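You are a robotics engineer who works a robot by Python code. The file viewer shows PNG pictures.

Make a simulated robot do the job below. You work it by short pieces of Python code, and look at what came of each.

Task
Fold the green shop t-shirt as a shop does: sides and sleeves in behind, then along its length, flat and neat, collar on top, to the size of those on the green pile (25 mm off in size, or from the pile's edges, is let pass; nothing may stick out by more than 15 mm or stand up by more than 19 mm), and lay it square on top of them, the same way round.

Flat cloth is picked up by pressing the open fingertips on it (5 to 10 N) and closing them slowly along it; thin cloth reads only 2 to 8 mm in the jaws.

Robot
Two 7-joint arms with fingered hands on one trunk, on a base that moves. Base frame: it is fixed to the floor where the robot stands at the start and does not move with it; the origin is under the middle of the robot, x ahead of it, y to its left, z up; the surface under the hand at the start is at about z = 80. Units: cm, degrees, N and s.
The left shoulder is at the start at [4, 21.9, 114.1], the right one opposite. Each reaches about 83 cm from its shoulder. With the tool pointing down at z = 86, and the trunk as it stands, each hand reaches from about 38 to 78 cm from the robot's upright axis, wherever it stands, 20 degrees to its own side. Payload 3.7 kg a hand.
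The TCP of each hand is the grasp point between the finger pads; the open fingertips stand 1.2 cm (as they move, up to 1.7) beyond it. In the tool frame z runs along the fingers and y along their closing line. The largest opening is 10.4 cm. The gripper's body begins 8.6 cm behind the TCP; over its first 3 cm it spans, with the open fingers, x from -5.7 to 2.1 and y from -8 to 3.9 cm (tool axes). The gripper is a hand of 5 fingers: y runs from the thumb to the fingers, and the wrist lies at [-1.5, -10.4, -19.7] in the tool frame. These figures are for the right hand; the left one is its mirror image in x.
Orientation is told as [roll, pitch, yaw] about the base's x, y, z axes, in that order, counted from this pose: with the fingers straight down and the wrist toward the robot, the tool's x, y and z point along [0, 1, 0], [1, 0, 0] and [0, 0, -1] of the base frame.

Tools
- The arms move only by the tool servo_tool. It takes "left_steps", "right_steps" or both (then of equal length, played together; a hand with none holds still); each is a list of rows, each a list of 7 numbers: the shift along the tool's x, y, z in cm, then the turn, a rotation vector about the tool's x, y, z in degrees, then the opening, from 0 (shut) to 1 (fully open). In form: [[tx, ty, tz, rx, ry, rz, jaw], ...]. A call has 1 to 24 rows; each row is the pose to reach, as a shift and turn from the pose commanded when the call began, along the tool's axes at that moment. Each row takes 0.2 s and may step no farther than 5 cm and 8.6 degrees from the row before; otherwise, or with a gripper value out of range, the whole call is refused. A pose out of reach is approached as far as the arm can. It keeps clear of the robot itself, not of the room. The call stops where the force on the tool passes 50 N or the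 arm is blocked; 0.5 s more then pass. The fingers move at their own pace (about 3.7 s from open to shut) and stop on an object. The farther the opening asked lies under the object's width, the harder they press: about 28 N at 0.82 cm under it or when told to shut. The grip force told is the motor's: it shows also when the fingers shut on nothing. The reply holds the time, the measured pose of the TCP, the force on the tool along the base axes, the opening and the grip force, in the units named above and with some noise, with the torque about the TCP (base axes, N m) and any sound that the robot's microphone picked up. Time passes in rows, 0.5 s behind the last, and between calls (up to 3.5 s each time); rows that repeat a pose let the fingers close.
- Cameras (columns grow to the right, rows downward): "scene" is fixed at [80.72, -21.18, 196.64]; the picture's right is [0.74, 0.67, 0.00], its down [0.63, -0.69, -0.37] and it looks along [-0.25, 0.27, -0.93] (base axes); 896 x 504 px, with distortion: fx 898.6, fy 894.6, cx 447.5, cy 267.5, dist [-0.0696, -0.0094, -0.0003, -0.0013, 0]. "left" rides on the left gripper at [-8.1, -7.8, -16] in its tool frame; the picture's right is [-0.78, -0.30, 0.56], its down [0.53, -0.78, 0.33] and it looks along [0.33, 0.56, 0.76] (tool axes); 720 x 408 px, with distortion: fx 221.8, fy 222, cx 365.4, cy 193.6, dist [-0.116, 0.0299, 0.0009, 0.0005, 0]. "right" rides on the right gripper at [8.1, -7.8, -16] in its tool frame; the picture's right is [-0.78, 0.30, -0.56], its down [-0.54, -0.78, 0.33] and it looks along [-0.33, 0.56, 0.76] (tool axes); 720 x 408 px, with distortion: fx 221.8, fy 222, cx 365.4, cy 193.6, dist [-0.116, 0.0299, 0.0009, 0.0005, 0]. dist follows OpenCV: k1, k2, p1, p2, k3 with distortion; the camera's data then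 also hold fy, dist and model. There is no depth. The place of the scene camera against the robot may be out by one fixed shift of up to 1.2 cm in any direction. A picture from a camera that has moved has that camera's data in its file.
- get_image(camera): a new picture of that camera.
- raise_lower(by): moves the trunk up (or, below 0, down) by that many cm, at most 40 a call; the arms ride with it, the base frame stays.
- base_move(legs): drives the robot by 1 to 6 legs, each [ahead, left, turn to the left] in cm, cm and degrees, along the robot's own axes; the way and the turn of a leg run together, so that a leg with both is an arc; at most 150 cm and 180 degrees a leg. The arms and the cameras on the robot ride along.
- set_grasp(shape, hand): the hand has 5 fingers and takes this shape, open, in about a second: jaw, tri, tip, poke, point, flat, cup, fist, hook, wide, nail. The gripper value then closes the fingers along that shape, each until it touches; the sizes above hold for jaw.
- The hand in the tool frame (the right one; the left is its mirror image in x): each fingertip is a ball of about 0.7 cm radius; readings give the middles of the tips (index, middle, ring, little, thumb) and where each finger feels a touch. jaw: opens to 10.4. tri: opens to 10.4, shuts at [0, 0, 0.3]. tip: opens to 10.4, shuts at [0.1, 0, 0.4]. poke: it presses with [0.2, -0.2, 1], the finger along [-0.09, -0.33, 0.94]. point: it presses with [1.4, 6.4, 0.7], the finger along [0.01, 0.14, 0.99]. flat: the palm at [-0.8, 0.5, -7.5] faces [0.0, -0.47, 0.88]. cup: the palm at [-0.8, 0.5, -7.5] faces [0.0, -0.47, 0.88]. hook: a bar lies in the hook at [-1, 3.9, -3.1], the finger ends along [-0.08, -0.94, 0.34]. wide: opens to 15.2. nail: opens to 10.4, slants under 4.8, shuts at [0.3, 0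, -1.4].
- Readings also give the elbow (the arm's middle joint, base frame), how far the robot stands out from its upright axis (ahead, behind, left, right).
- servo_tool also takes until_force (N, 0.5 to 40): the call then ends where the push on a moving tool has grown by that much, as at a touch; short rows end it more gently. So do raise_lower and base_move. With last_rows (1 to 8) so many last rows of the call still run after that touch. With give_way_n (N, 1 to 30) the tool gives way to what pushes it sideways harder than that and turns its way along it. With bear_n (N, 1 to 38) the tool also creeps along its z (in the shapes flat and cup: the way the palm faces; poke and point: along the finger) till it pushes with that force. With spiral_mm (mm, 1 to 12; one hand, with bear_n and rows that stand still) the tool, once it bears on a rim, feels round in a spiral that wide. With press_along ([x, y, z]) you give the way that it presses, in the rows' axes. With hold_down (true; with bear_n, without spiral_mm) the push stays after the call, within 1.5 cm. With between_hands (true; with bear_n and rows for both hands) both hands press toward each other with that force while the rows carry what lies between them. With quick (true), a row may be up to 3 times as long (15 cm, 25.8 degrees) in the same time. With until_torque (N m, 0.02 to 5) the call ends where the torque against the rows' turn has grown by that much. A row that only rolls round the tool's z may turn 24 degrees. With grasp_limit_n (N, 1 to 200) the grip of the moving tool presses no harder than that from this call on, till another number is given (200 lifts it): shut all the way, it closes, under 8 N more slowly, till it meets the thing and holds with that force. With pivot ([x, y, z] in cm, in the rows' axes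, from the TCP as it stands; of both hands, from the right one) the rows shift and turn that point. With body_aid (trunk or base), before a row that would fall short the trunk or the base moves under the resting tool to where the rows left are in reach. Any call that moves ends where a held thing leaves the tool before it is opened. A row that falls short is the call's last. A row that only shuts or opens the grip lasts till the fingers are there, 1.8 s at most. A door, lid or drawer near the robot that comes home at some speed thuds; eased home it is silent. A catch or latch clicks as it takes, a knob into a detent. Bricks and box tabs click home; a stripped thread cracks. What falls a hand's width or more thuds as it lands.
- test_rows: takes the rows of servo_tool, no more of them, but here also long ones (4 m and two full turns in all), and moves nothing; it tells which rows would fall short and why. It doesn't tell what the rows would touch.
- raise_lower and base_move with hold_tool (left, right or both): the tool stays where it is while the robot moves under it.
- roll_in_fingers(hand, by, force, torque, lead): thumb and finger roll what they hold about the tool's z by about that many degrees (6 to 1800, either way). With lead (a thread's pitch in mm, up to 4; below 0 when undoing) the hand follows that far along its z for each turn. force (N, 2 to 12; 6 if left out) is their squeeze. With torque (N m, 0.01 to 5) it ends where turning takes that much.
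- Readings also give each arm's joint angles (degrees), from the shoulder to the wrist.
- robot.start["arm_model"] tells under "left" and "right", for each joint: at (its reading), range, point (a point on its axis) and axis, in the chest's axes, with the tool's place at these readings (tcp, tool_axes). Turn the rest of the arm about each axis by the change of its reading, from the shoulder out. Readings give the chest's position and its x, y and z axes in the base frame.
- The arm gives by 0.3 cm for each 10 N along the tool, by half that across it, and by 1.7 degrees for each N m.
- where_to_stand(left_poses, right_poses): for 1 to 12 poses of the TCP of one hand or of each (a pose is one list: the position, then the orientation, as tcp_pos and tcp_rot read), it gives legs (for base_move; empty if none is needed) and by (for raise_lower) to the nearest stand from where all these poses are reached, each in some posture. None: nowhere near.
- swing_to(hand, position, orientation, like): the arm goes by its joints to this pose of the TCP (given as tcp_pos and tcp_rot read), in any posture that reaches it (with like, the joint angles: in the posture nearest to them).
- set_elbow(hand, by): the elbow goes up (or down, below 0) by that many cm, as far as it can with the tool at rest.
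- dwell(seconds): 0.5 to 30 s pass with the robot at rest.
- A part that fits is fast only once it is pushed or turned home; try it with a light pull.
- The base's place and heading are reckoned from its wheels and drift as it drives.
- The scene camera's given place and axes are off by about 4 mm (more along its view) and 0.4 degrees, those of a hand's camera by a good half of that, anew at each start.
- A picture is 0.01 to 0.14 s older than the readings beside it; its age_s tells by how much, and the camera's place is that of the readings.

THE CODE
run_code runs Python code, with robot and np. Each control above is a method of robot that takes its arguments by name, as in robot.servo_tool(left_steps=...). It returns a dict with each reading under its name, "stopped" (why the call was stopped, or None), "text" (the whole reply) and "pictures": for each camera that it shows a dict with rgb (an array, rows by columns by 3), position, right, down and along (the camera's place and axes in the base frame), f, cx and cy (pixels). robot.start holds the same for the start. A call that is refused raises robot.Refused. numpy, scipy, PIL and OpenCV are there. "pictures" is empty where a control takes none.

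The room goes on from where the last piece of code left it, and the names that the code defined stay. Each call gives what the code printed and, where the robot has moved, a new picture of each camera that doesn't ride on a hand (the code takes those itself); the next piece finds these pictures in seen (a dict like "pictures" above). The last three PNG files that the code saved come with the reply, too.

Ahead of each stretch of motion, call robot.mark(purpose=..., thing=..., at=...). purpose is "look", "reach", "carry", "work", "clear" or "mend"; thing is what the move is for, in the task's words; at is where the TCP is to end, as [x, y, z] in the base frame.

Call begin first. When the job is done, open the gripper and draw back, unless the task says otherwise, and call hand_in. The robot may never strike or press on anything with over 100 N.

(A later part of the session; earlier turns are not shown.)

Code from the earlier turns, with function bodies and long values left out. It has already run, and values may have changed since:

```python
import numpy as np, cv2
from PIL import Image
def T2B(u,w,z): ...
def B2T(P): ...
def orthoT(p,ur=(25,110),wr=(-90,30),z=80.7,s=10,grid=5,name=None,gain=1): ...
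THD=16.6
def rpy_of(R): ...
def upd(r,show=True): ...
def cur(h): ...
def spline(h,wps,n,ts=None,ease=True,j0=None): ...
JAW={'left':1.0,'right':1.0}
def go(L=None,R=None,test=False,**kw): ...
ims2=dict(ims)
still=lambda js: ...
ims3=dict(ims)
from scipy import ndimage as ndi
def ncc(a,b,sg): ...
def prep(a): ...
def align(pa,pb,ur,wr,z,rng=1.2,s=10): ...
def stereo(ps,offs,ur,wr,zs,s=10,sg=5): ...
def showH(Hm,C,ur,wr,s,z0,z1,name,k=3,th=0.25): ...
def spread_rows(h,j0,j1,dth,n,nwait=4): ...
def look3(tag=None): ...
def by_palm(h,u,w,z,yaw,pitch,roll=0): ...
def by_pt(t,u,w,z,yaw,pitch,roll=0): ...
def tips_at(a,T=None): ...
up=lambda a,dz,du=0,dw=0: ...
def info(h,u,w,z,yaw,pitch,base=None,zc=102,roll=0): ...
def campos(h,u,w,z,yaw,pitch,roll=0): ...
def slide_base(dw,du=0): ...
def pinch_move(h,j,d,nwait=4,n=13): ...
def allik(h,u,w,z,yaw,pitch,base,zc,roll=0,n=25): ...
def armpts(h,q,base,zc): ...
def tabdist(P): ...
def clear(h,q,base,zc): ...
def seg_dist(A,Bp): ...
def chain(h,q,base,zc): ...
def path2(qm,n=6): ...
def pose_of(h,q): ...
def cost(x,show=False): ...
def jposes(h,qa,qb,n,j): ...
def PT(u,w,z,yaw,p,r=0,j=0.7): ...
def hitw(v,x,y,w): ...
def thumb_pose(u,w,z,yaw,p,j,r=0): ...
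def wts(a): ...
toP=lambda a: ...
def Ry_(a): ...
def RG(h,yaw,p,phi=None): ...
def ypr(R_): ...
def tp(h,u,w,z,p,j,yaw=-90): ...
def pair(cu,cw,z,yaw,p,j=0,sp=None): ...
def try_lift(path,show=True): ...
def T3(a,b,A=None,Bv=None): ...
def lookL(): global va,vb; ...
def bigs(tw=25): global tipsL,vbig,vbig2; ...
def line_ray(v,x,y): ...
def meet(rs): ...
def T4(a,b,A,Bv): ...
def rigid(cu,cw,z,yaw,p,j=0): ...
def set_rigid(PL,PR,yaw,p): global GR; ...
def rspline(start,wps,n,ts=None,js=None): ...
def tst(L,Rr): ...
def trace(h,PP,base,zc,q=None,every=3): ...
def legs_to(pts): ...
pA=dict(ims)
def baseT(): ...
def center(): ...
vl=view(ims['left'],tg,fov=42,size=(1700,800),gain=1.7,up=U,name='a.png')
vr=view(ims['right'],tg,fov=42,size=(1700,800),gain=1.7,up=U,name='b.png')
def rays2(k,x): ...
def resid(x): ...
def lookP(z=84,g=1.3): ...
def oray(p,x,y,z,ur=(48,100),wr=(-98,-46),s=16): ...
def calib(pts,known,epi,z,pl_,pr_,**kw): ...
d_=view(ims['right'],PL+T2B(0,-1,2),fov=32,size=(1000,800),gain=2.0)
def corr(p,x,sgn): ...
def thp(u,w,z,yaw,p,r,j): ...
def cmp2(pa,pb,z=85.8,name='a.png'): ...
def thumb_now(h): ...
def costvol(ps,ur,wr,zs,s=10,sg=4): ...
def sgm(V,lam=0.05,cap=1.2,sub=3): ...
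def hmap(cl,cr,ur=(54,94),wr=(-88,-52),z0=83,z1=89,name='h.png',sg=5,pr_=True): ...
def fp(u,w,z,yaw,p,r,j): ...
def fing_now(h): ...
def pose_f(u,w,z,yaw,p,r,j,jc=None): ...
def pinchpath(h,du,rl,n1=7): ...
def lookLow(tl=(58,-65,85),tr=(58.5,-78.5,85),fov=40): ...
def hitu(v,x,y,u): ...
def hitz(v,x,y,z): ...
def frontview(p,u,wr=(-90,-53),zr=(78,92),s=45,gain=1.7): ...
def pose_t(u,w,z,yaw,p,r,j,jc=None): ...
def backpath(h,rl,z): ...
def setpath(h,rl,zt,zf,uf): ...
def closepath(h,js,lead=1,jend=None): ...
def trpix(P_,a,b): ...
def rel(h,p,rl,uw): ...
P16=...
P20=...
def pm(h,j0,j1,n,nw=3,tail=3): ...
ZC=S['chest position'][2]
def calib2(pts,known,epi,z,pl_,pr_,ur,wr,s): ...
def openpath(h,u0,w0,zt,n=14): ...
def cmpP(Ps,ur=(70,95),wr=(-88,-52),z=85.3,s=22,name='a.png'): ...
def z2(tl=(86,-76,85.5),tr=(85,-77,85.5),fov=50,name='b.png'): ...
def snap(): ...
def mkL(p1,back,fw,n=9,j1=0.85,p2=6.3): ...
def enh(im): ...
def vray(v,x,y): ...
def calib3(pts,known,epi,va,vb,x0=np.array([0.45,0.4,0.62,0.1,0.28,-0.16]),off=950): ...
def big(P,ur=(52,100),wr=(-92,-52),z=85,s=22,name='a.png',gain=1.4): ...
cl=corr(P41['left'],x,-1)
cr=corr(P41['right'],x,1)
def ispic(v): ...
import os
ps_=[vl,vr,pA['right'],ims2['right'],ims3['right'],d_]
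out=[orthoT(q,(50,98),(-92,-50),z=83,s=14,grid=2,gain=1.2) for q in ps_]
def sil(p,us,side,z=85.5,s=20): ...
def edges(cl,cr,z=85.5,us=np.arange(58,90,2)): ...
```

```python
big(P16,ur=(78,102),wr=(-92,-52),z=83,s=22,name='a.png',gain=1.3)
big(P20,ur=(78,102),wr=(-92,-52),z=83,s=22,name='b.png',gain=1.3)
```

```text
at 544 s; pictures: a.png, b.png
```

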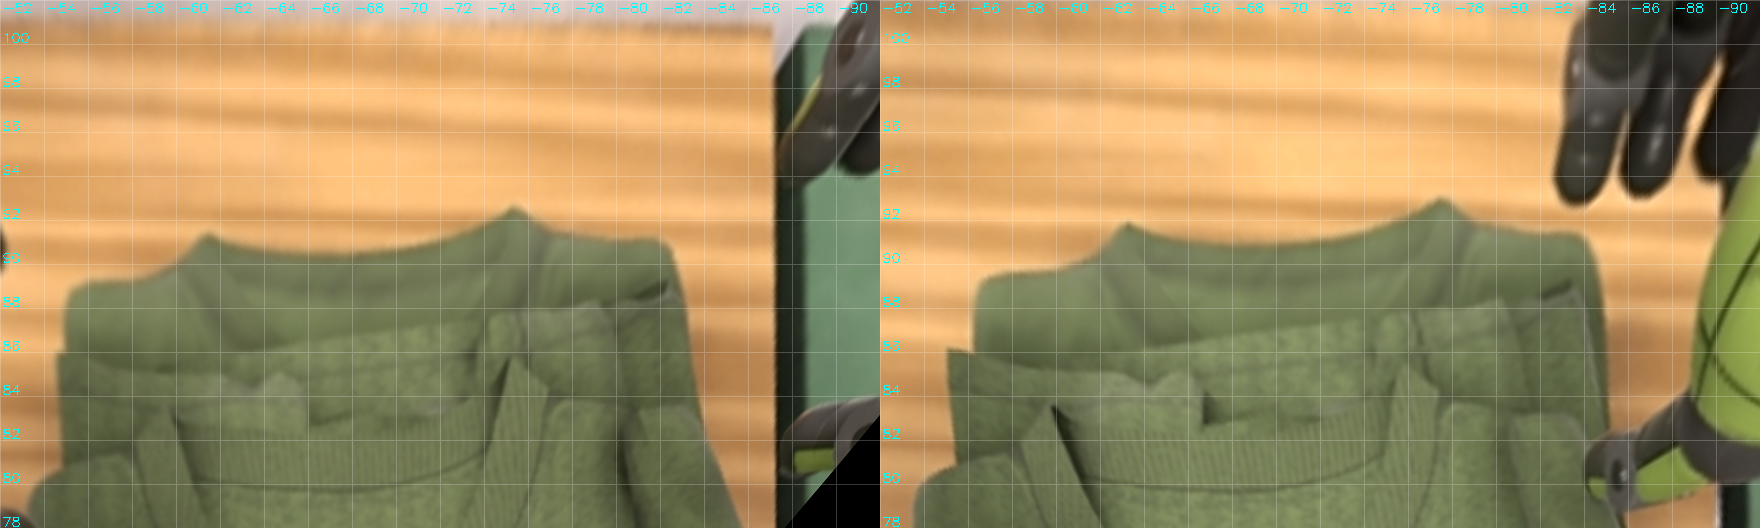

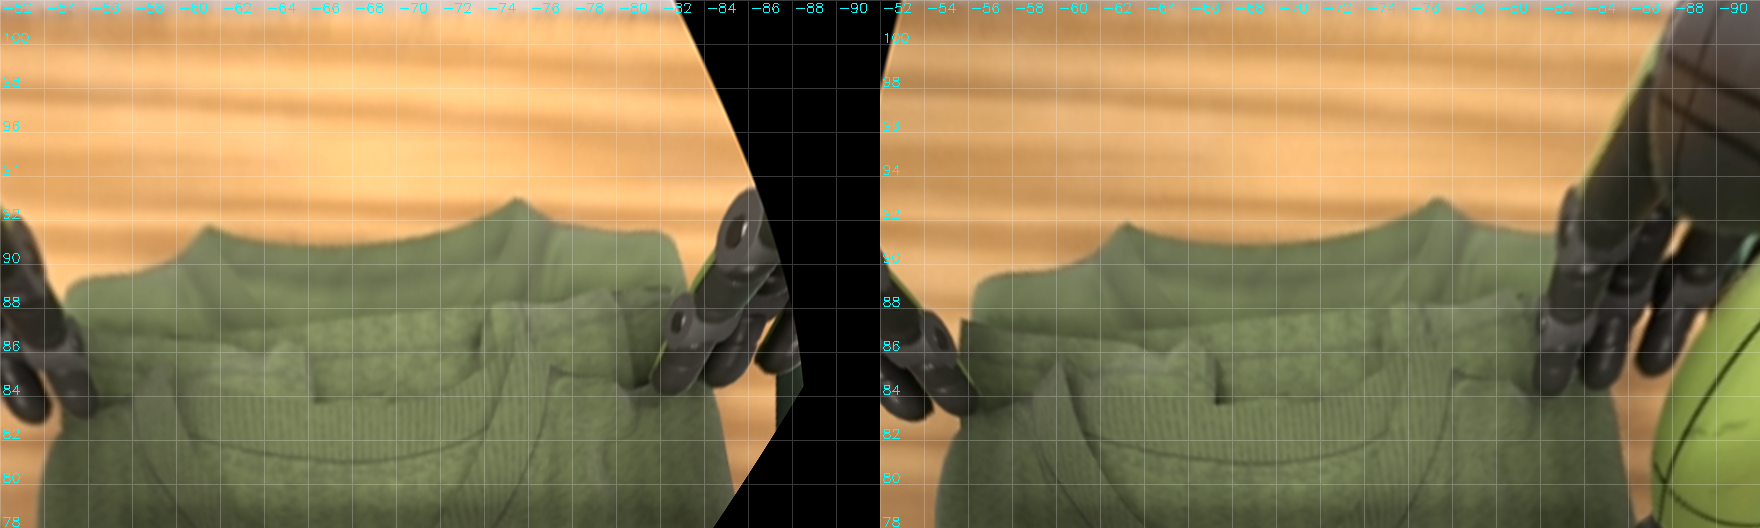

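```python
def tap_path(h,u,w,zt,zc_,yaw=5,p=0,r=0,j=0.22,n=7,first=False):
    f=fing_now(h)
    if first: wps=[fp(u,w,zc_,yaw,p,r,j),fp(u,w,zt,yaw,p,r,j)];return spline(h,wps,n,ts=[0.65,1])
    P,R=cur(h);e=rpy_of(R);y0,p0,r0=e[2]-THD,e[1],e[0];j0=JAW[h]
    mix=lambda t,z:fp(f[0]+(u-f[0])*t,f[1]+(w-f[1])*t,z,y0+(yaw-y0)*t,p0+(p-p0)*t,r0+(r-r0)*t,j0+(j-j0)*t)
    return spline(h,[mix(0.08,zc_-0.5),mix(0.5,zc_+0.2),mix(0.95,zc_-0.4),mix(1,zt)],n,ts=[0.27,0.5,0.73,1])
def camgap(L_,R_):
    return min(np.linalg.norm(a[0]+a[1]@np.array([-8.1,-7.8,-16])-b[0]-b[1]@np.array([8.1,-7.8,-16])) for a,b in zip(L_,R_)).round(1)
def bear(F=14,n=6,hands=('left','right')):
    r=upd(robot.servo_tool(**{h+'_steps':still([JAW[h]]*n) for h in hands},bear_n=F))
    for h in hands: print('   ',h,'fing',fing_now(h).round(2),'thumb',thumb_now(h).round(2))
    return r
L_=tap_path('left',69.5,-60.6,86.5,89.5,r=-8,n=12,first=True)
R_=tap_path('right',69.5,-80.6,86.8,89.5,r=8,n=12,first=True)
print(camgap(L_,R_));tst(L_,R_)
for (u,w) in[(65.5,-60.8),(62,-61),(58.8,-61)]:
    a=fp(u,w,85.5,5,0,-8,0.22);print(info('left',*a[:5],zc=ZC,roll=-8))
for (u,w) in[(65.5,-81),(59.3,-81.5)]:
    a=fp(u,w,85.8,5,0,8,0.22);print(info('right',*a[:5],zc=ZC,roll=8))
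print([j['range'] for j in robot.start['arm_model']['left']['joints']] if 'joints' in robot.start['arm_model']['left'] else robot.start['arm_model']['left'].keys())
```

```text
8.6
['every row is in reach']
[66, 32, -86, 111, 32, -78, 89] e0.00 el[44, -30, 106] d37.9
[64, 34, -87, 118, 29, -82, 93] e0.00 el[44, -29, 106] d34.9
[63, 34, -88, 124, 27, -86, 97] e0.00 el[43, -29, 105] d32.2
[23, 26, -26, 116, 24, -86, 35] e0.00 el[33, -102, 92] d35.8
[14, 30, -25, 129, 22, -89, 38] e0.00 el[29, -104, 91] d30.0
dict_keys(['at', 'range', 'point', 'axis', 'slides', 'tcp', 'tool_axes'])
at 544 s; pictures: scene
```

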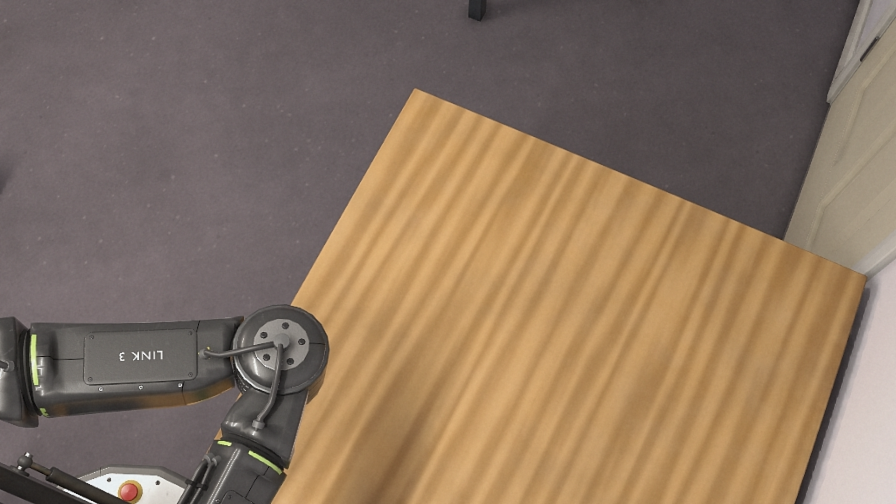

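```python
robot.mark(purpose='work',thing='green t-shirt, pressed flat',at=[*map(float,L_[-1][0])])
go(L_,R_,until_force=6)
r=bear(13,5)
```

```text
steps [(np.float64(2.02), np.float64(2.11)), (np.float64(1.83), np.float64(2.1))]
t 550.2 stopped None base [33.99, -60.13, 17.6] T [ 15.4 -67.3] chest z 117.58
  left T [ 67.72 -60.72  86.89] r/p/y [-8.  -0.2  5.1] F [0.3, -0.7, 0.2] w 2.34 gf 0.0 q [67, 31, -83, 104, 35, -75, 83]
  right T [ 67.68 -80.89  87.29] r/p/y [ 8.  -0.2  5.1] F [0.0, -0.3, 0.9] w 2.11 gf 0.1 q [30, 23, -27, 108, 25, -85, 32]
t 551.7 stopped None base [33.99, -60.13, 17.6] T [ 15.4 -67.3] chest z 117.61
  left T [ 67.86 -60.94  85.76] r/p/y [-7.9 -0.7  5.2] F [-0.9, 2.0, 11.5] w 2.37 gf 0.1 q [66, 30, -83, 102, 33, -74, 83]
  right T [ 67.74 -80.69  86.19] r/p/y [ 7.7 -0.6  4.9] F [0.8, -2.1, 8.8] w 2.39 gf 0.0 q [29, 23, -27, 106, 23, -83, 32]
    left fing [ 69.69 -60.82  85.39] thumb [ 65.99 -61.14  85.47]
    right fing [ 69.57 -80.48  85.81] thumb [ 65.87 -80.81  85.9 ]
at 552 s; pictures: scene
```

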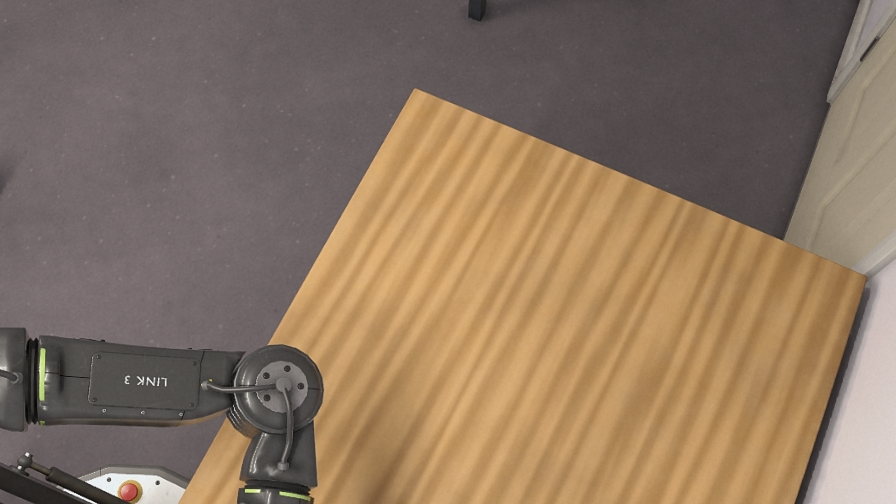

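```python
def tap2(l,r_,zl=(86.3,89.0),zr=(86.6,88.3),F=13,n=7,nb=5,kl={},kr={}):
    L_=tap_path('left',*l,*zl,**{**dict(r=-8,n=n),**kl}) if l else None
    R_=tap_path('right',*r_,*zr,**{**dict(r=8,n=n),**kr}) if r_ else None
    if L_ and R_:
        g=camgap(L_,R_);assert g>4.8,g
        assert tst(L_,R_)
    go(L_,R_)
    return bear(F,nb,[h for h,v in(('left',l),('right',r_)) if v])
r=tap2((65.6,-61.0),(65.6,-81.0),zl=(86.4,89.3))
r=tap2((62.1,-61.2),(62.3,-81.4),zl=(86.4,89.0))
P42=snap();big(P42,ur=(52,96),wr=(-90,-52),z=85.5,s=22)
```

```text
['every row is in reach']
steps [(np.float64(2.01), np.float64(0.34)), (np.float64(1.84), np.float64(0.31))]
t 553.6 stopped None base [33.99, -60.13, 17.6] T [ 15.4 -67.3] chest z 117.56
  left T [ 63.68 -61.18  86.32] r/p/y [-8.1  0.3  5.1] F [0.5, -0.3, 3.3] w 2.42 gf 0.1 q [65, 33, -83, 111, 32, -80, 88]
  right T [ 63.7  -81.2   86.64] r/p/y [8.  0.5 5. ] F [0.6, 0.1, 1.6] w 2.42 gf 0.2 q [24, 26, -26, 116, 24, -88, 34]
t 555.1 stopped None base [33.99, -60.14, 17.6] T [ 15.4 -67.3] chest z 117.57
  left T [ 63.73 -61.29  85.95] r/p/y [-8.1  0.1  5.1] F [-0.1, 0.1, 12.3] w 2.29 gf 0.0 q [64, 32, -83, 111, 31, -79, 88]
  right T [ 63.77 -81.18  86.16] r/p/y [ 7.8 -0.2  4.9] F [0.9, -2.7, 12.3] w 2.26 gf 0.0 q [24, 26, -26, 115, 23, -86, 34]
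    left fing [ 65.56 -61.18  85.55] thumb [ 61.85 -61.5   85.69]
    right fing [ 65.59 -80.97  85.77] thumb [ 61.89 -81.3   85.89]
['every row is in reach']
steps [(np.float64(1.72), np.float64(0.08)), (np.float64(1.52), np.float64(0.14))]
t 557.1 stopped None base [33.99, -60.13, 17.6] T [ 15.4 -67.3] chest z 117.5
  left T [ 60.28 -61.29  86.35] r/p/y [-8.   0.2  5.1] F [1.3, -0.2, 4.2] w 2.29 gf 0.0 q [64, 34, -84, 118, 30, -84, 92]
  right T [ 60.44 -81.51  86.46] r/p/y [8.5 0.5 5. ] F [0.8, -0.2, 2.6] w 2.47 gf 0.0 q [19, 28, -25, 123, 24, -89, 36]
t 558.7 stopped None base [33.99, -60.14, 17.6] T [ 15.4 -67.3] chest z 117.5
  left T [ 60.29 -61.45  85.94] r/p/y [-8.1 -0.2  5.1] F [1.2, 0.3, 11.0] w 2.24 gf 3.0 q [63, 33, -84, 118, 29, -83, 92]
  right T [ 60.54 -81.46  86.17] r/p/y [ 8.3 -0.2  4.9] F [1.3, -2.0, 12.9] w 2.0 gf 0.1 q [19, 28, -25, 122, 23, -88, 36]
    left fing [ 62.12 -61.35  85.55] thumb [ 58.41 -61.66  85.67]
    right fing [ 62.36 -81.25  85.78] thumb [ 58.66 -81.58  85.9 ]
at 559 s; pictures: scene, a.png
```

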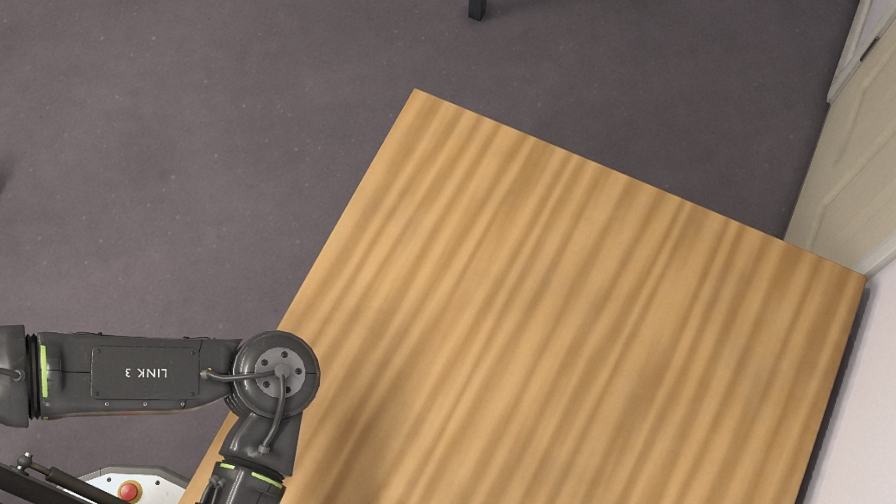

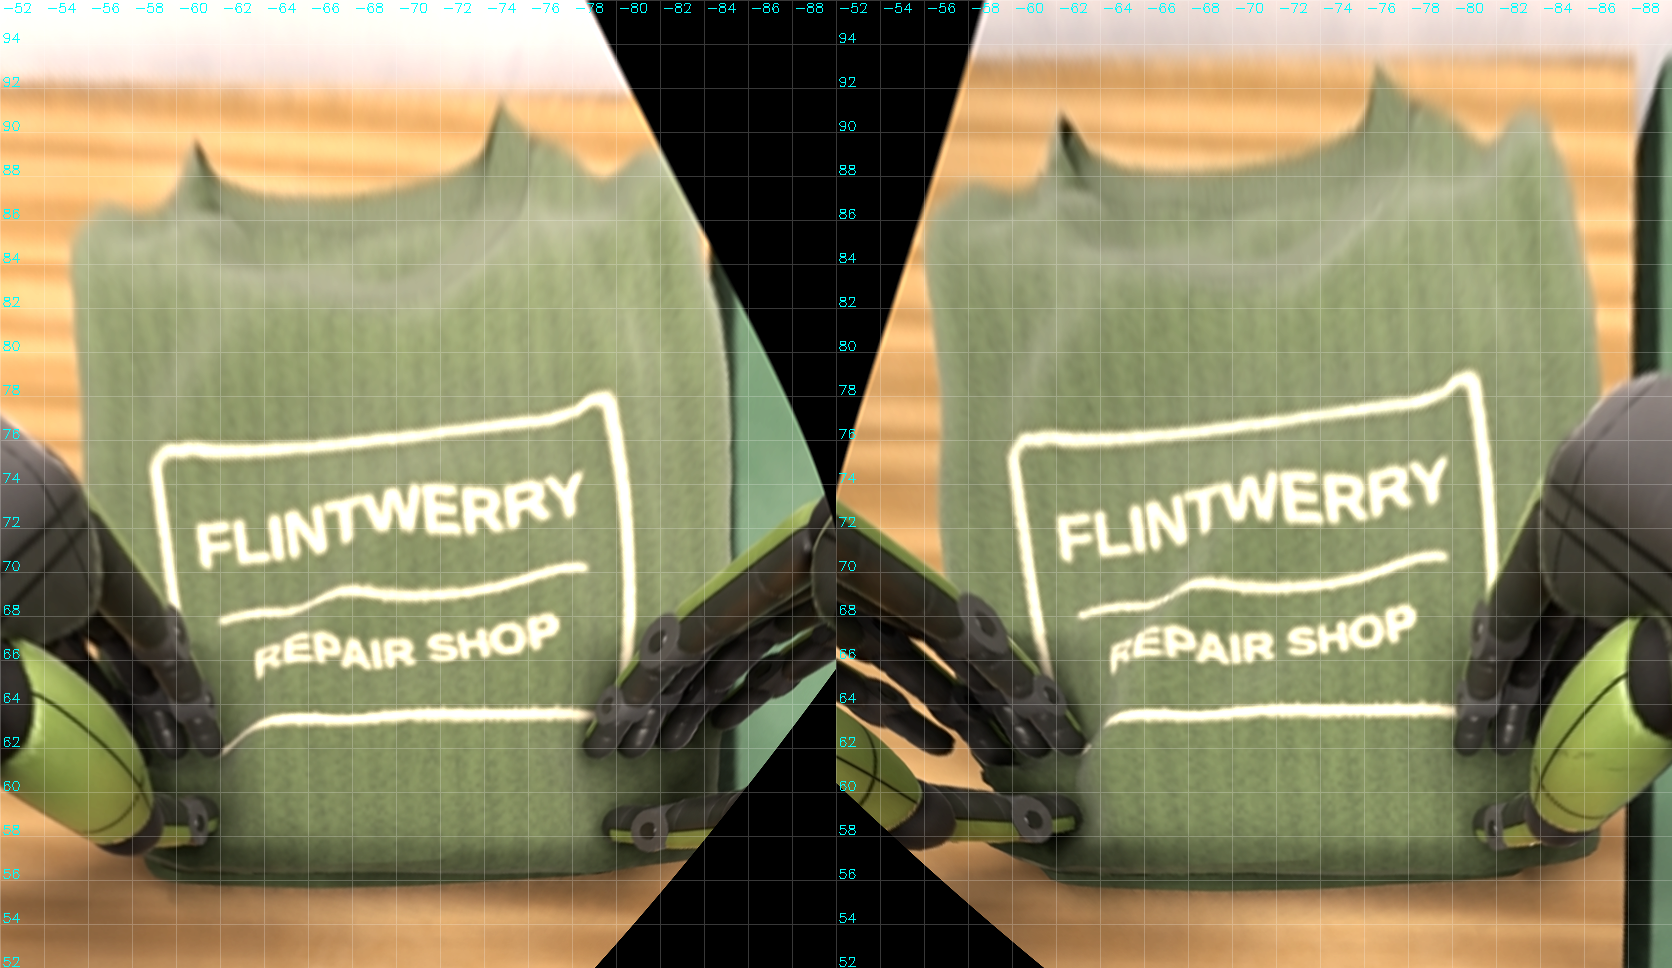

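```python
r=tap2((58.5,-61.3),(59.3,-81.7),zl=(86.4,88.6),zr=(86.6,88.3),F=13,kl=dict(p=2,j=0.15),kr=dict(p=2,j=0.15))
P43=snap();big(P43,ur=(52,96),wr=(-90,-52),z=85.5,s=22)
```

```text
['every row is in reach']
steps [(np.float64(1.49), np.float64(1.01)), (np.float64(1.25), np.float64(1.02))]
t 560.8 stopped None base [33.99, -60.13, 17.6] T [ 15.4 -67.3] chest z 117.55
  left T [ 56.98 -61.32  86.38] r/p/y [-8.1  2.6  4.7] F [0.6, -0.4, 1.6] w 1.72 gf 0.0 q [62, 35, -84, 124, 31, -87, 94]
  right T [ 57.67 -81.77  86.45] r/p/y [7.9 2.8 5.3] F [0.3, -0.5, 2.0] w 1.61 gf 0.1 q [17, 29, -25, 127, 25, -92, 38]
t 562.3 stopped None base [33.99, -60.13, 17.6] T [ 15.4 -67.3] chest z 117.57
  left T [ 57.03 -61.38  85.83] r/p/y [-8.2  1.9  4.8] F [0.3, 1.0, 10.7] w 1.74 gf 0.1 q [62, 34, -85, 123, 29, -86, 94]
  right T [ 57.78 -81.74  86.09] r/p/y [7.7 2.  5.1] F [0.6, -2.3, 13.2] w 1.56 gf 0.0 q [16, 29, -25, 126, 23, -91, 37]
    left fing [ 58.49 -61.32  85.39] thumb [ 55.51 -61.55  85.61]
    right fing [ 59.22 -81.56  85.64] thumb [ 56.25 -81.84  85.88]
at 562 s; pictures: scene, a.png
```

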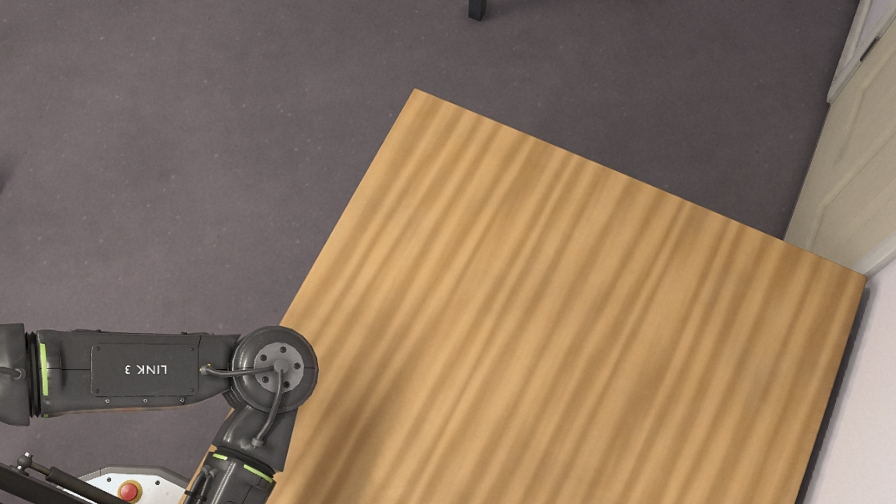

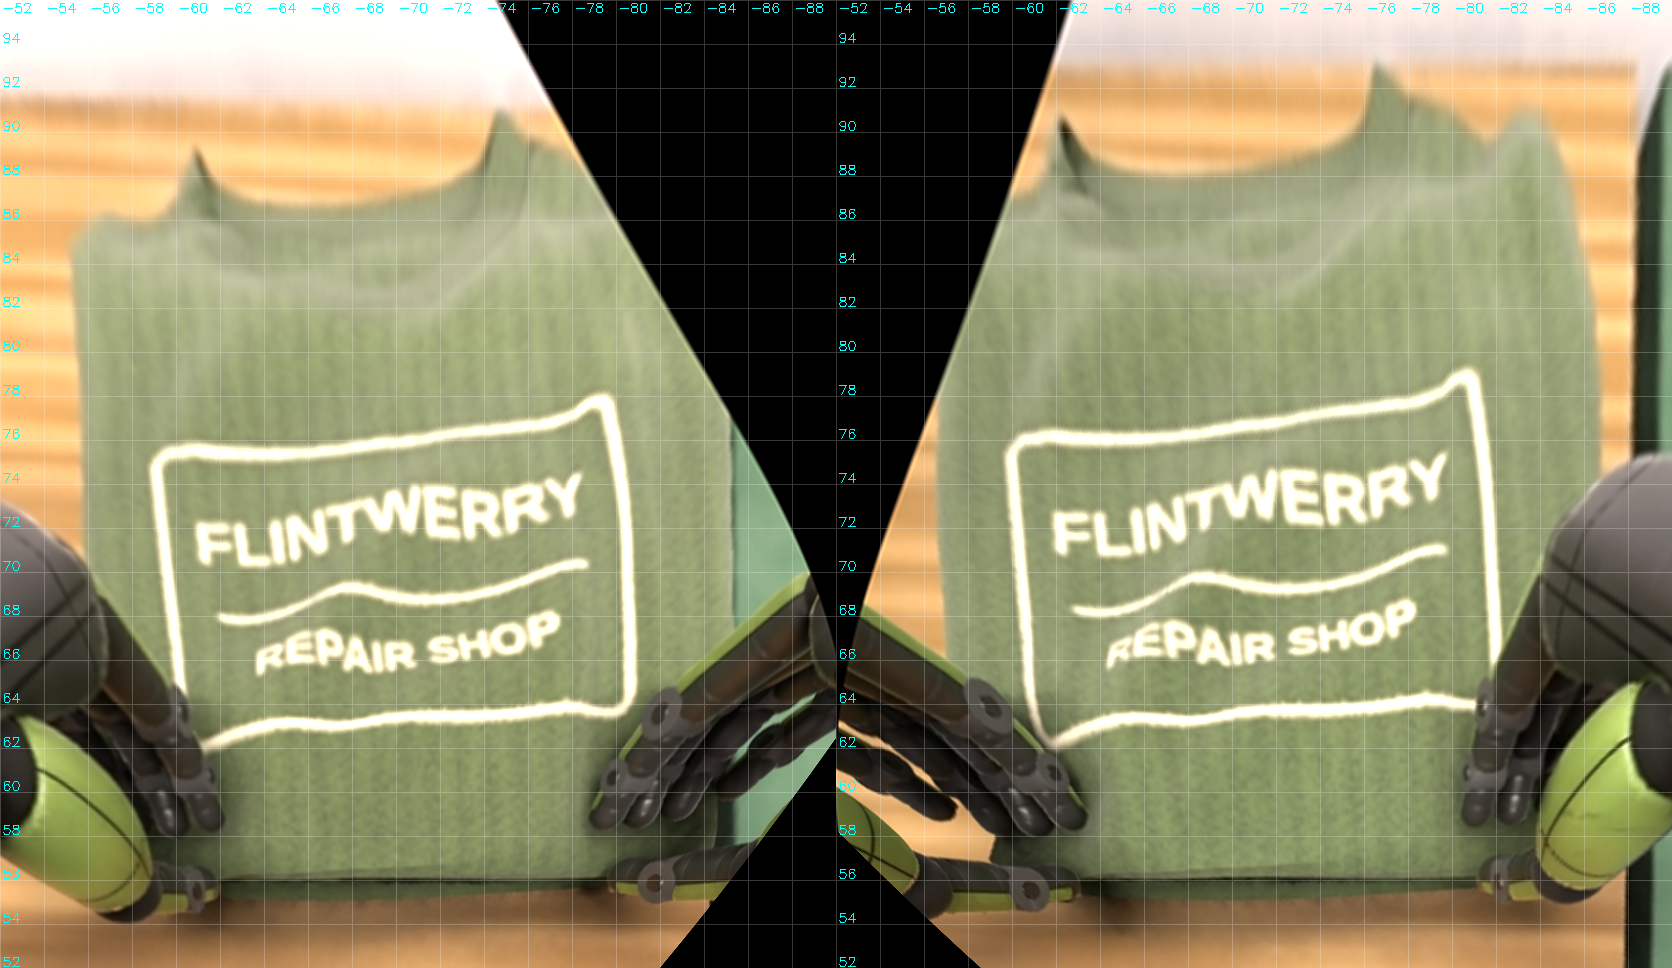

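```python
def autocal(P,x0=np.array([0.42,0.44,0.45,0.11,0.27,-0.15]),pts=None,**k):
    return calib2(pts,k.get('known',{}),list(pts),85.5,P['left'],P['right'],(52,96),(-90,-52),22)
def cal4(P,pts,known,ur=(52,96),wr=(-90,-52),z=85.5,s=22):
    return calib2(pts,known,[k for k in pts if k not in known],z,P['left'],P['right'],ur,wr,s)
pts={'TL':((162,457),(1020,445)),'TR':((603,401),(1468,376)),'l1':((221,617),(1076,610)),'l2':((586,564),(1445,550)),'tipL':((196,148),(1060,115)),'tipR':((499,110),(1377,63)),'Y':((581,477),(1445,457))}
x=cal4(P43,pts,{'TL':85.35})
cl=corr(P43['left'],x,-1);cr=corr(P43['right'],x,1)
Hm,C=hmap(cl,cr,ur=(54,94),wr=(-90,-52))
```

```text
[ 0.49  0.54  0.45  0.15  0.26 -0.19]
   TL [ 75.7 -59.8  85.4] 0.02
   TR [ 77.2 -79.9  86.2] 0.0
   l1 [ 68.1 -62.5  85.6] 0.01
   l2 [ 69.7 -78.9  86.3] 0.0
   tipL [ 91.2 -61.3  85. ] 0.01
   tipR [ 93.3 -75.9  85. ] 0.0
   Y [ 74.  -78.9  86. ] 0.01
       -56   -58   -60   -62   -64   -66   -68   -70   -72   -74   -76   -78   -80   -82   -84
  90  82.7  82.5  82.5  84.9  84.6  85.1  85.2  85.1  85.1  84.2  84.5  84.9  83.1  82.7     .
  88  81.9  82.7  83.0  84.8  85.1  85.8  86.1  84.2  84.3  84.8  85.1  85.1  83.0  83.4     .
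  86  82.1  82.7  83.1  85.2  84.5  86.3  87.0  84.3  84.5  84.9  85.4  85.5  82.5  83.6     .
  84  82.4  82.8  83.1  85.7  85.5  87.0  87.9  88.1  85.2  85.4  85.8  86.0  86.0  83.6  83.6
  82  82.4     .  85.5  85.8  86.1  86.0  85.7  85.7  85.7  85.7  85.7  85.8  86.1  84.0  83.7
  80  82.5  81.3  82.2  85.8  86.0  85.8  85.5  85.5  85.5  85.4  85.4  85.7  86.3  83.1  83.4
  78  83.0  85.5  85.5  85.8  85.7  85.4  85.2  85.4  85.4  85.2  85.4  85.5  86.3  86.3  83.7
  76  83.0  85.8  85.5  85.5  85.2  85.2  85.2  85.4  85.4  85.5  85.5  85.7  86.3  86.3  86.3
  74  85.4  85.8  85.7  85.4  85.2  85.2  85.5  85.8  85.8  85.7  85.5  85.8  86.3  86.4  86.4
  72     .  86.0  85.7  85.4  85.2  85.2  85.5  86.0  85.8  85.5  85.5  86.0  86.3  86.3  86.6
  70  83.7  86.1  85.7  85.5  85.2  85.4  85.8  85.8  85.5  85.5  86.0  86.3  86.3  86.1     .
  68  83.9     .  85.8  85.7  85.5  85.7  86.0  85.7  85.5  85.7  86.0  86.3  86.1  86.1  84.3
  66     .  86.9  86.0  86.0  85.8  86.3  86.0  85.5  85.5  85.7  86.0  86.3  86.0  85.8  84.0
  64     .     .  85.2  86.3  86.1  86.3  85.8  85.8  85.8  85.8  86.0  86.0  85.4  86.4  86.3
  62  83.1  83.6     .  85.7  86.3  86.3  86.0  86.0  85.5  85.4  85.5  85.7  85.4  87.0  87.0
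  60  85.8  86.0  85.7  85.4  85.5  85.7  85.7  85.2  85.1  85.1  85.5  85.5     .  85.7  86.1
  58  84.2     .  84.9  84.8  85.4  85.4  85.1  84.8  85.1  85.1  85.2  85.1  84.6     .     .
at 562 s; pictures: h.png
```

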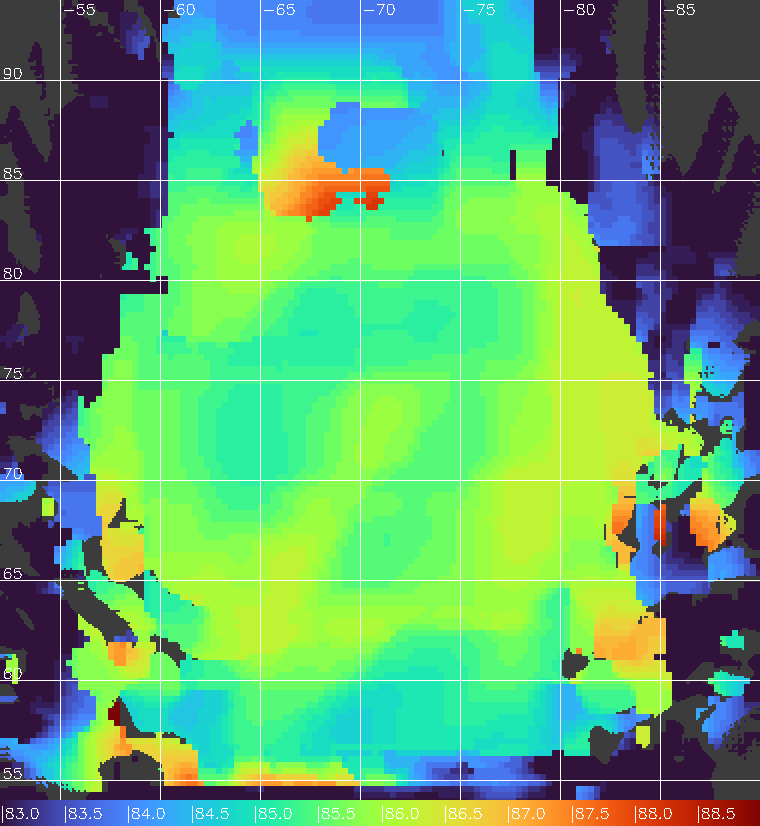

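```python
r=tap2((63.5,-66),(75.8,-81.5),zl=(86.2,88.3),zr=(86.6,88.8),n=9,F=12,kl=dict(r=-5,j=0.2),kr=dict(j=0.25))
r=tap2((66.5,-59.6),(82.5,-81.0),zl=(86.3,88.3),zr=(86.6,88.5),n=8,F=12,kl=dict(r=-10,j=0.25),kr=dict(j=0.25))
P44=snap();big(P44,ur=(52,96),wr=(-90,-52),z=85.5,s=22)
```

```text
['every row is in reach']
steps [(np.float64(2.36), np.float64(1.31)), (np.float64(5.66), np.float64(0.71))]
Traceback (most recent call last):
  File "code275", line 1, in <module>
    r=tap2((63.5,-66),(75.8,-81.5),zl=(86.2,88.3),zr=(86.6,88.8),n=9,F=12,kl=dict(r=-5,j=0.2),kr=dict(j=0.25))
  File "code272", line 7, in tap2
    go(L_,R_)
    ~~^^^^^^^
  File "code5", line 72, in go
    r=robot.servo_tool(**a,**kw)
Refused: row 5 steps farther than a row can; nothing moved
at 562 s; pictures: scene
```

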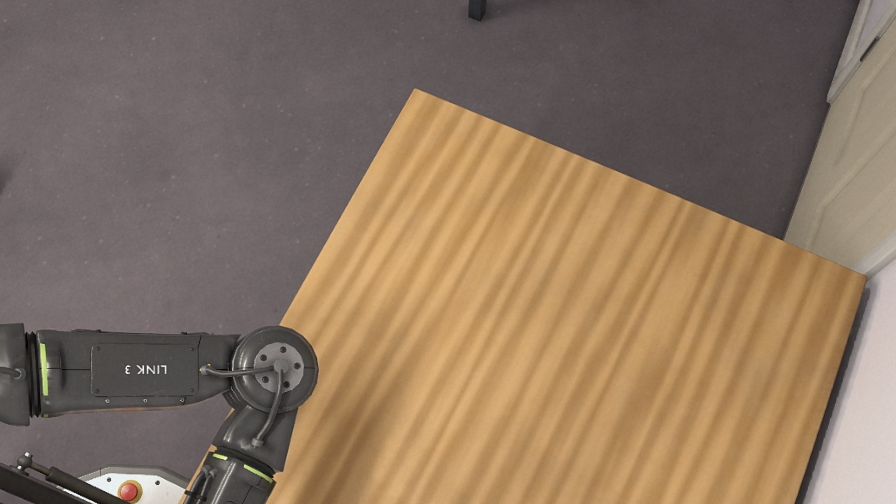

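```python
robot.mark(purpose='work',thing='green t-shirt, pressed flat',at=[*map(float,T2B(73.8,-81.7,86.2))])
r=tap2((63.5,-66),(75.8,-81.5),zl=(86.2,88.3),zr=(86.6,89.0),n=13,F=12,kl=dict(r=-5,j=0.2),kr=dict(j=0.25))
robot.mark(purpose='work',thing='green t-shirt, pressed flat',at=[*map(float,T2B(80.5,-81.2,86.2))])
r=tap2((66.5,-59.6),(82.5,-81.0),zl=(86.3,88.3),zr=(86.6,88.5),n=9,F=12,kl=dict(r=-10,j=0.25),kr=dict(j=0.25))
P44=snap();big(P44,ur=(52,96),wr=(-90,-52),z=85.5,s=22)
```

```text
['every row is in reach']
steps [(np.float64(1.62), np.float64(0.89)), (np.float64(3.82), np.float64(0.48))]
t 565.4 stopped None base [33.99, -60.14, 17.6] T [ 15.4 -67.3] chest z 117.51
  left T [ 61.66 -66.24  86.07] r/p/y [-4.7  0.7  4.9] F [0.8, -0.5, 2.6] w 1.95 gf 0.1 q [65, 22, -85, 109, 31, -88, 91]
  right T [ 73.74 -81.6   86.32] r/p/y [8.2 0.7 5.4] F [-1.4, -1.3, 6.1] w 2.6 gf 0.1 q [37, 20, -27, 91, 27, -79, 25]
t 566.9 stopped None base [33.99, -60.13, 17.6] T [ 15.4 -67.3] chest z 117.52
  left T [ 61.73 -66.23  85.7 ] r/p/y [-4.6  0.   5. ] F [-0.5, 0.8, 12.1] w 2.0 gf 0.1 q [65, 22, -86, 109, 29, -88, 91]
  right T [ 73.68 -81.58  86.25] r/p/y [8.2 0.3 5.4] F [-2.3, -2.6, 11.3] w 2.6 gf 0.1 q [37, 20, -27, 91, 27, -79, 25]
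    left fing [ 63.46 -66.11  85.3 ] thumb [ 59.96 -66.4   85.43]
    right fing [ 75.66 -81.34  85.84] thumb [ 71.65 -81.73  85.99]
['every row is in reach']
steps [(np.float64(2.5), np.float64(1.9)), (np.float64(2.41), np.float64(0.19))]
t 569.3 stopped None base [33.99, -60.14, 17.6] T [ 15.4 -67.3] chest z 117.57
  left T [ 64.49 -59.69  86.11] r/p/y [-10.1   0.6   5. ] F [0.4, -1.1, 1.9] w 2.6 gf 0.0 q [63, 36, -81, 111, 33, -76, 85]
  right T [ 80.57 -81.21  86.41] r/p/y [8.1 0.4 4.6] F [-1.2, -0.4, 3.1] w 2.6 gf 0.0 q [48, 14, -28, 71, 27, -72, 20]
t 570.9 stopped None base [33.99, -60.13, 17.6] T [ 15.4 -67.3] chest z 117.57
  left T [ 64.52 -59.77  85.82] r/p/y [-10.1   0.2   5.1] F [-0.6, 0.4, 10.9] w 2.63 gf 0.0 q [63, 35, -81, 110, 32, -75, 85]
  right T [ 80.65 -81.09  86.22] r/p/y [ 8.1 -0.1  4.6] F [-1.5, -2.8, 12.0] w 2.44 gf 0.0 q [47, 14, -28, 70, 26, -71, 20]
    left fing [ 66.51 -59.67  85.42] thumb [ 62.5  -60.    85.56]
    right fing [ 82.63 -80.88  85.83] thumb [ 78.62 -81.22  85.95]
at 571 s; pictures: scene, a.png
```

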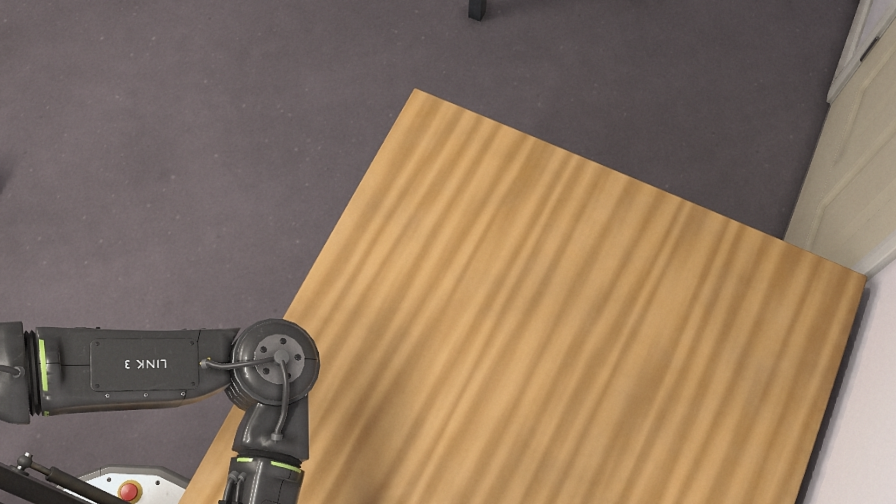

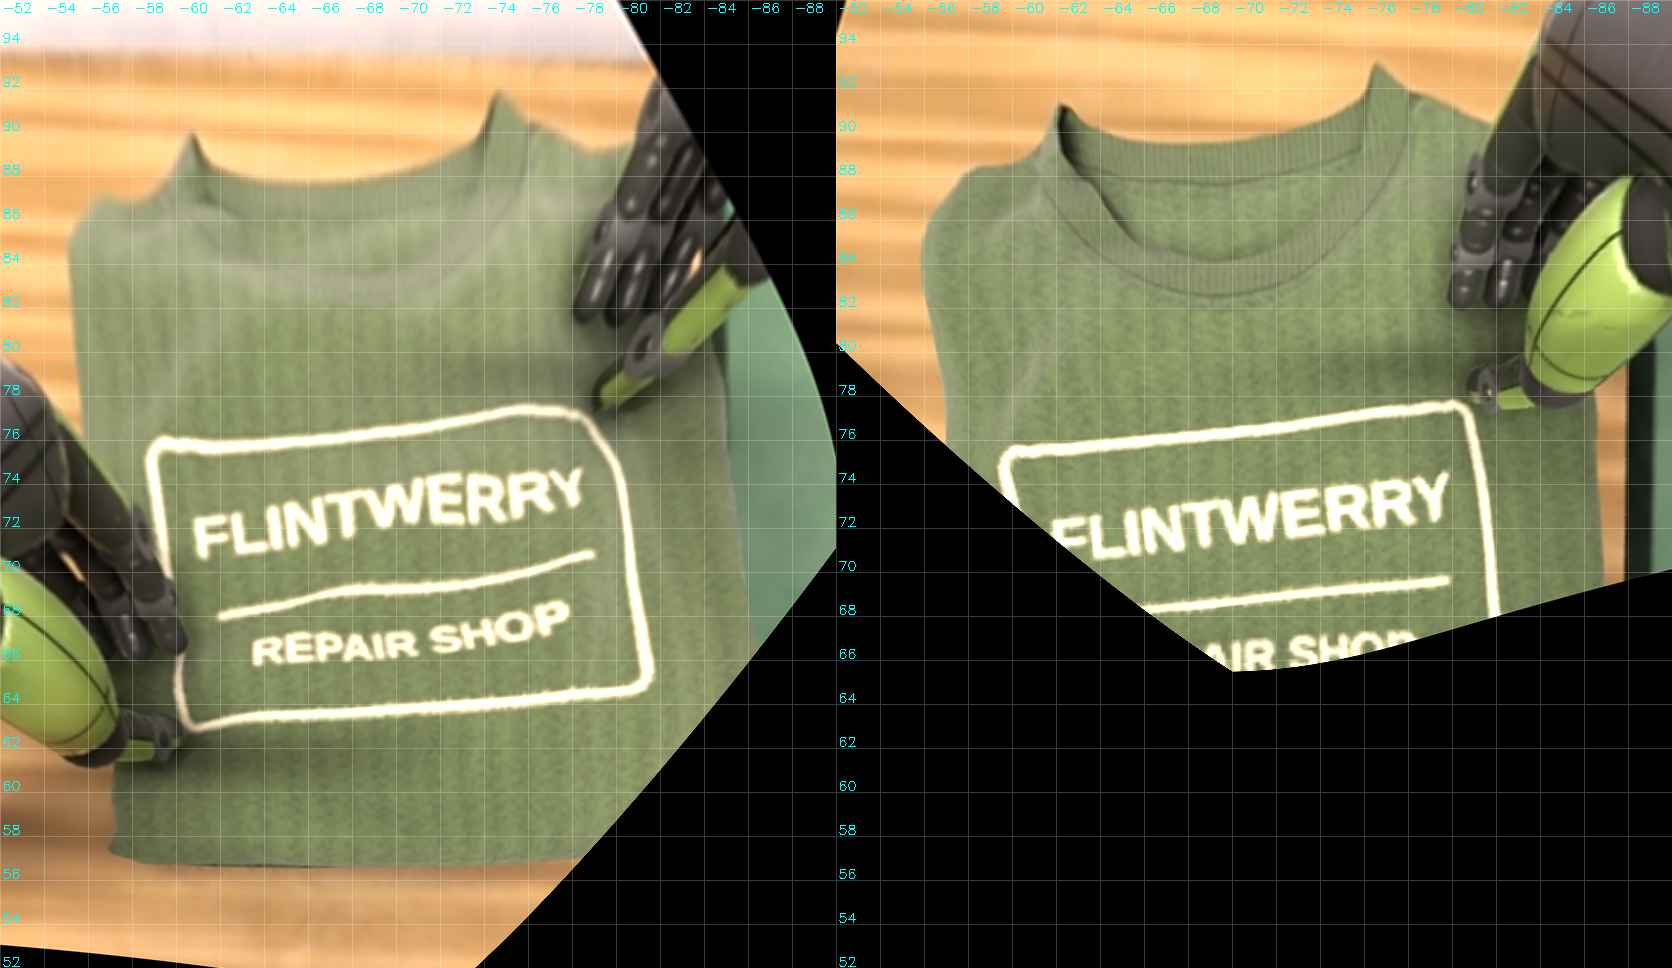

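```python
n=10
R_=tap_path('right',87.8,-80.3,86.2,88.5,r=8,j=0.35,n=n,p=0)
f=fing_now('left')
L_=spline('left',[fp(f[0]-0.1,f[1]+0.1,87.8,5,0,-9,0.25),[62.5,-58.5,92.5,6,-3,-4,0.35],[61,-57.5,96,6,-5,0,0.4]],n,ts=[0.27,0.65,1])
print(camgap(L_,R_));assert tst(L_,R_)
robot.mark(purpose='work',thing='right shoulder of the green t-shirt, pressed flat',at=[*map(float,R_[-1][0])])
go(L_,R_)
r=bear(10,5,['right'])
P45=snap();big(P45,ur=(52,96),wr=(-90,-52),z=85.5,s=22)
```

```text
18.3
['every row is in reach']
steps [(np.float64(1.92), np.float64(2.5)), (np.float64(1.58), np.float64(0.14))]
t 573.5 stopped None base [33.99, -60.14, 17.6] T [ 15.4 -67.3] chest z 117.58
  left T [ 61.04 -57.53  95.32] r/p/y [ 0.1 -4.6  5.7] F [0.1, -0.2, -0.7] w 4.06 gf 0.1 q [74, 35, -79, 125, 37, -98, 86]
  right T [ 85.29 -80.5   86.09] r/p/y [8.2 0.6 5.2] F [-0.7, -1.2, 5.9] w 3.64 gf 0.0 q [56, 9, -28, 51, 28, -64, 14]
t 574.6 stopped None base [33.99, -60.13, 17.6] T [ 15.4 -67.3] chest z 117.59
  left T [ 61.01 -57.54  95.33] r/p/y [ 0.  -4.6  5.7] F [0.1, -0.3, -0.6] w 4.06 gf 0.1 q [74, 35, -79, 124, 37, -98, 86]
  right T [ 85.28 -80.5   86.03] r/p/y [8.2 0.7 5.2] F [-1.1, -1.9, 9.9] w 3.64 gf 0.1 q [57, 9, -28, 50, 28, -64, 13]
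    right fing [ 87.76 -80.21  85.6 ] thumb [ 82.73 -80.69  85.79]
at 575 s; pictures: scene, a.png
```

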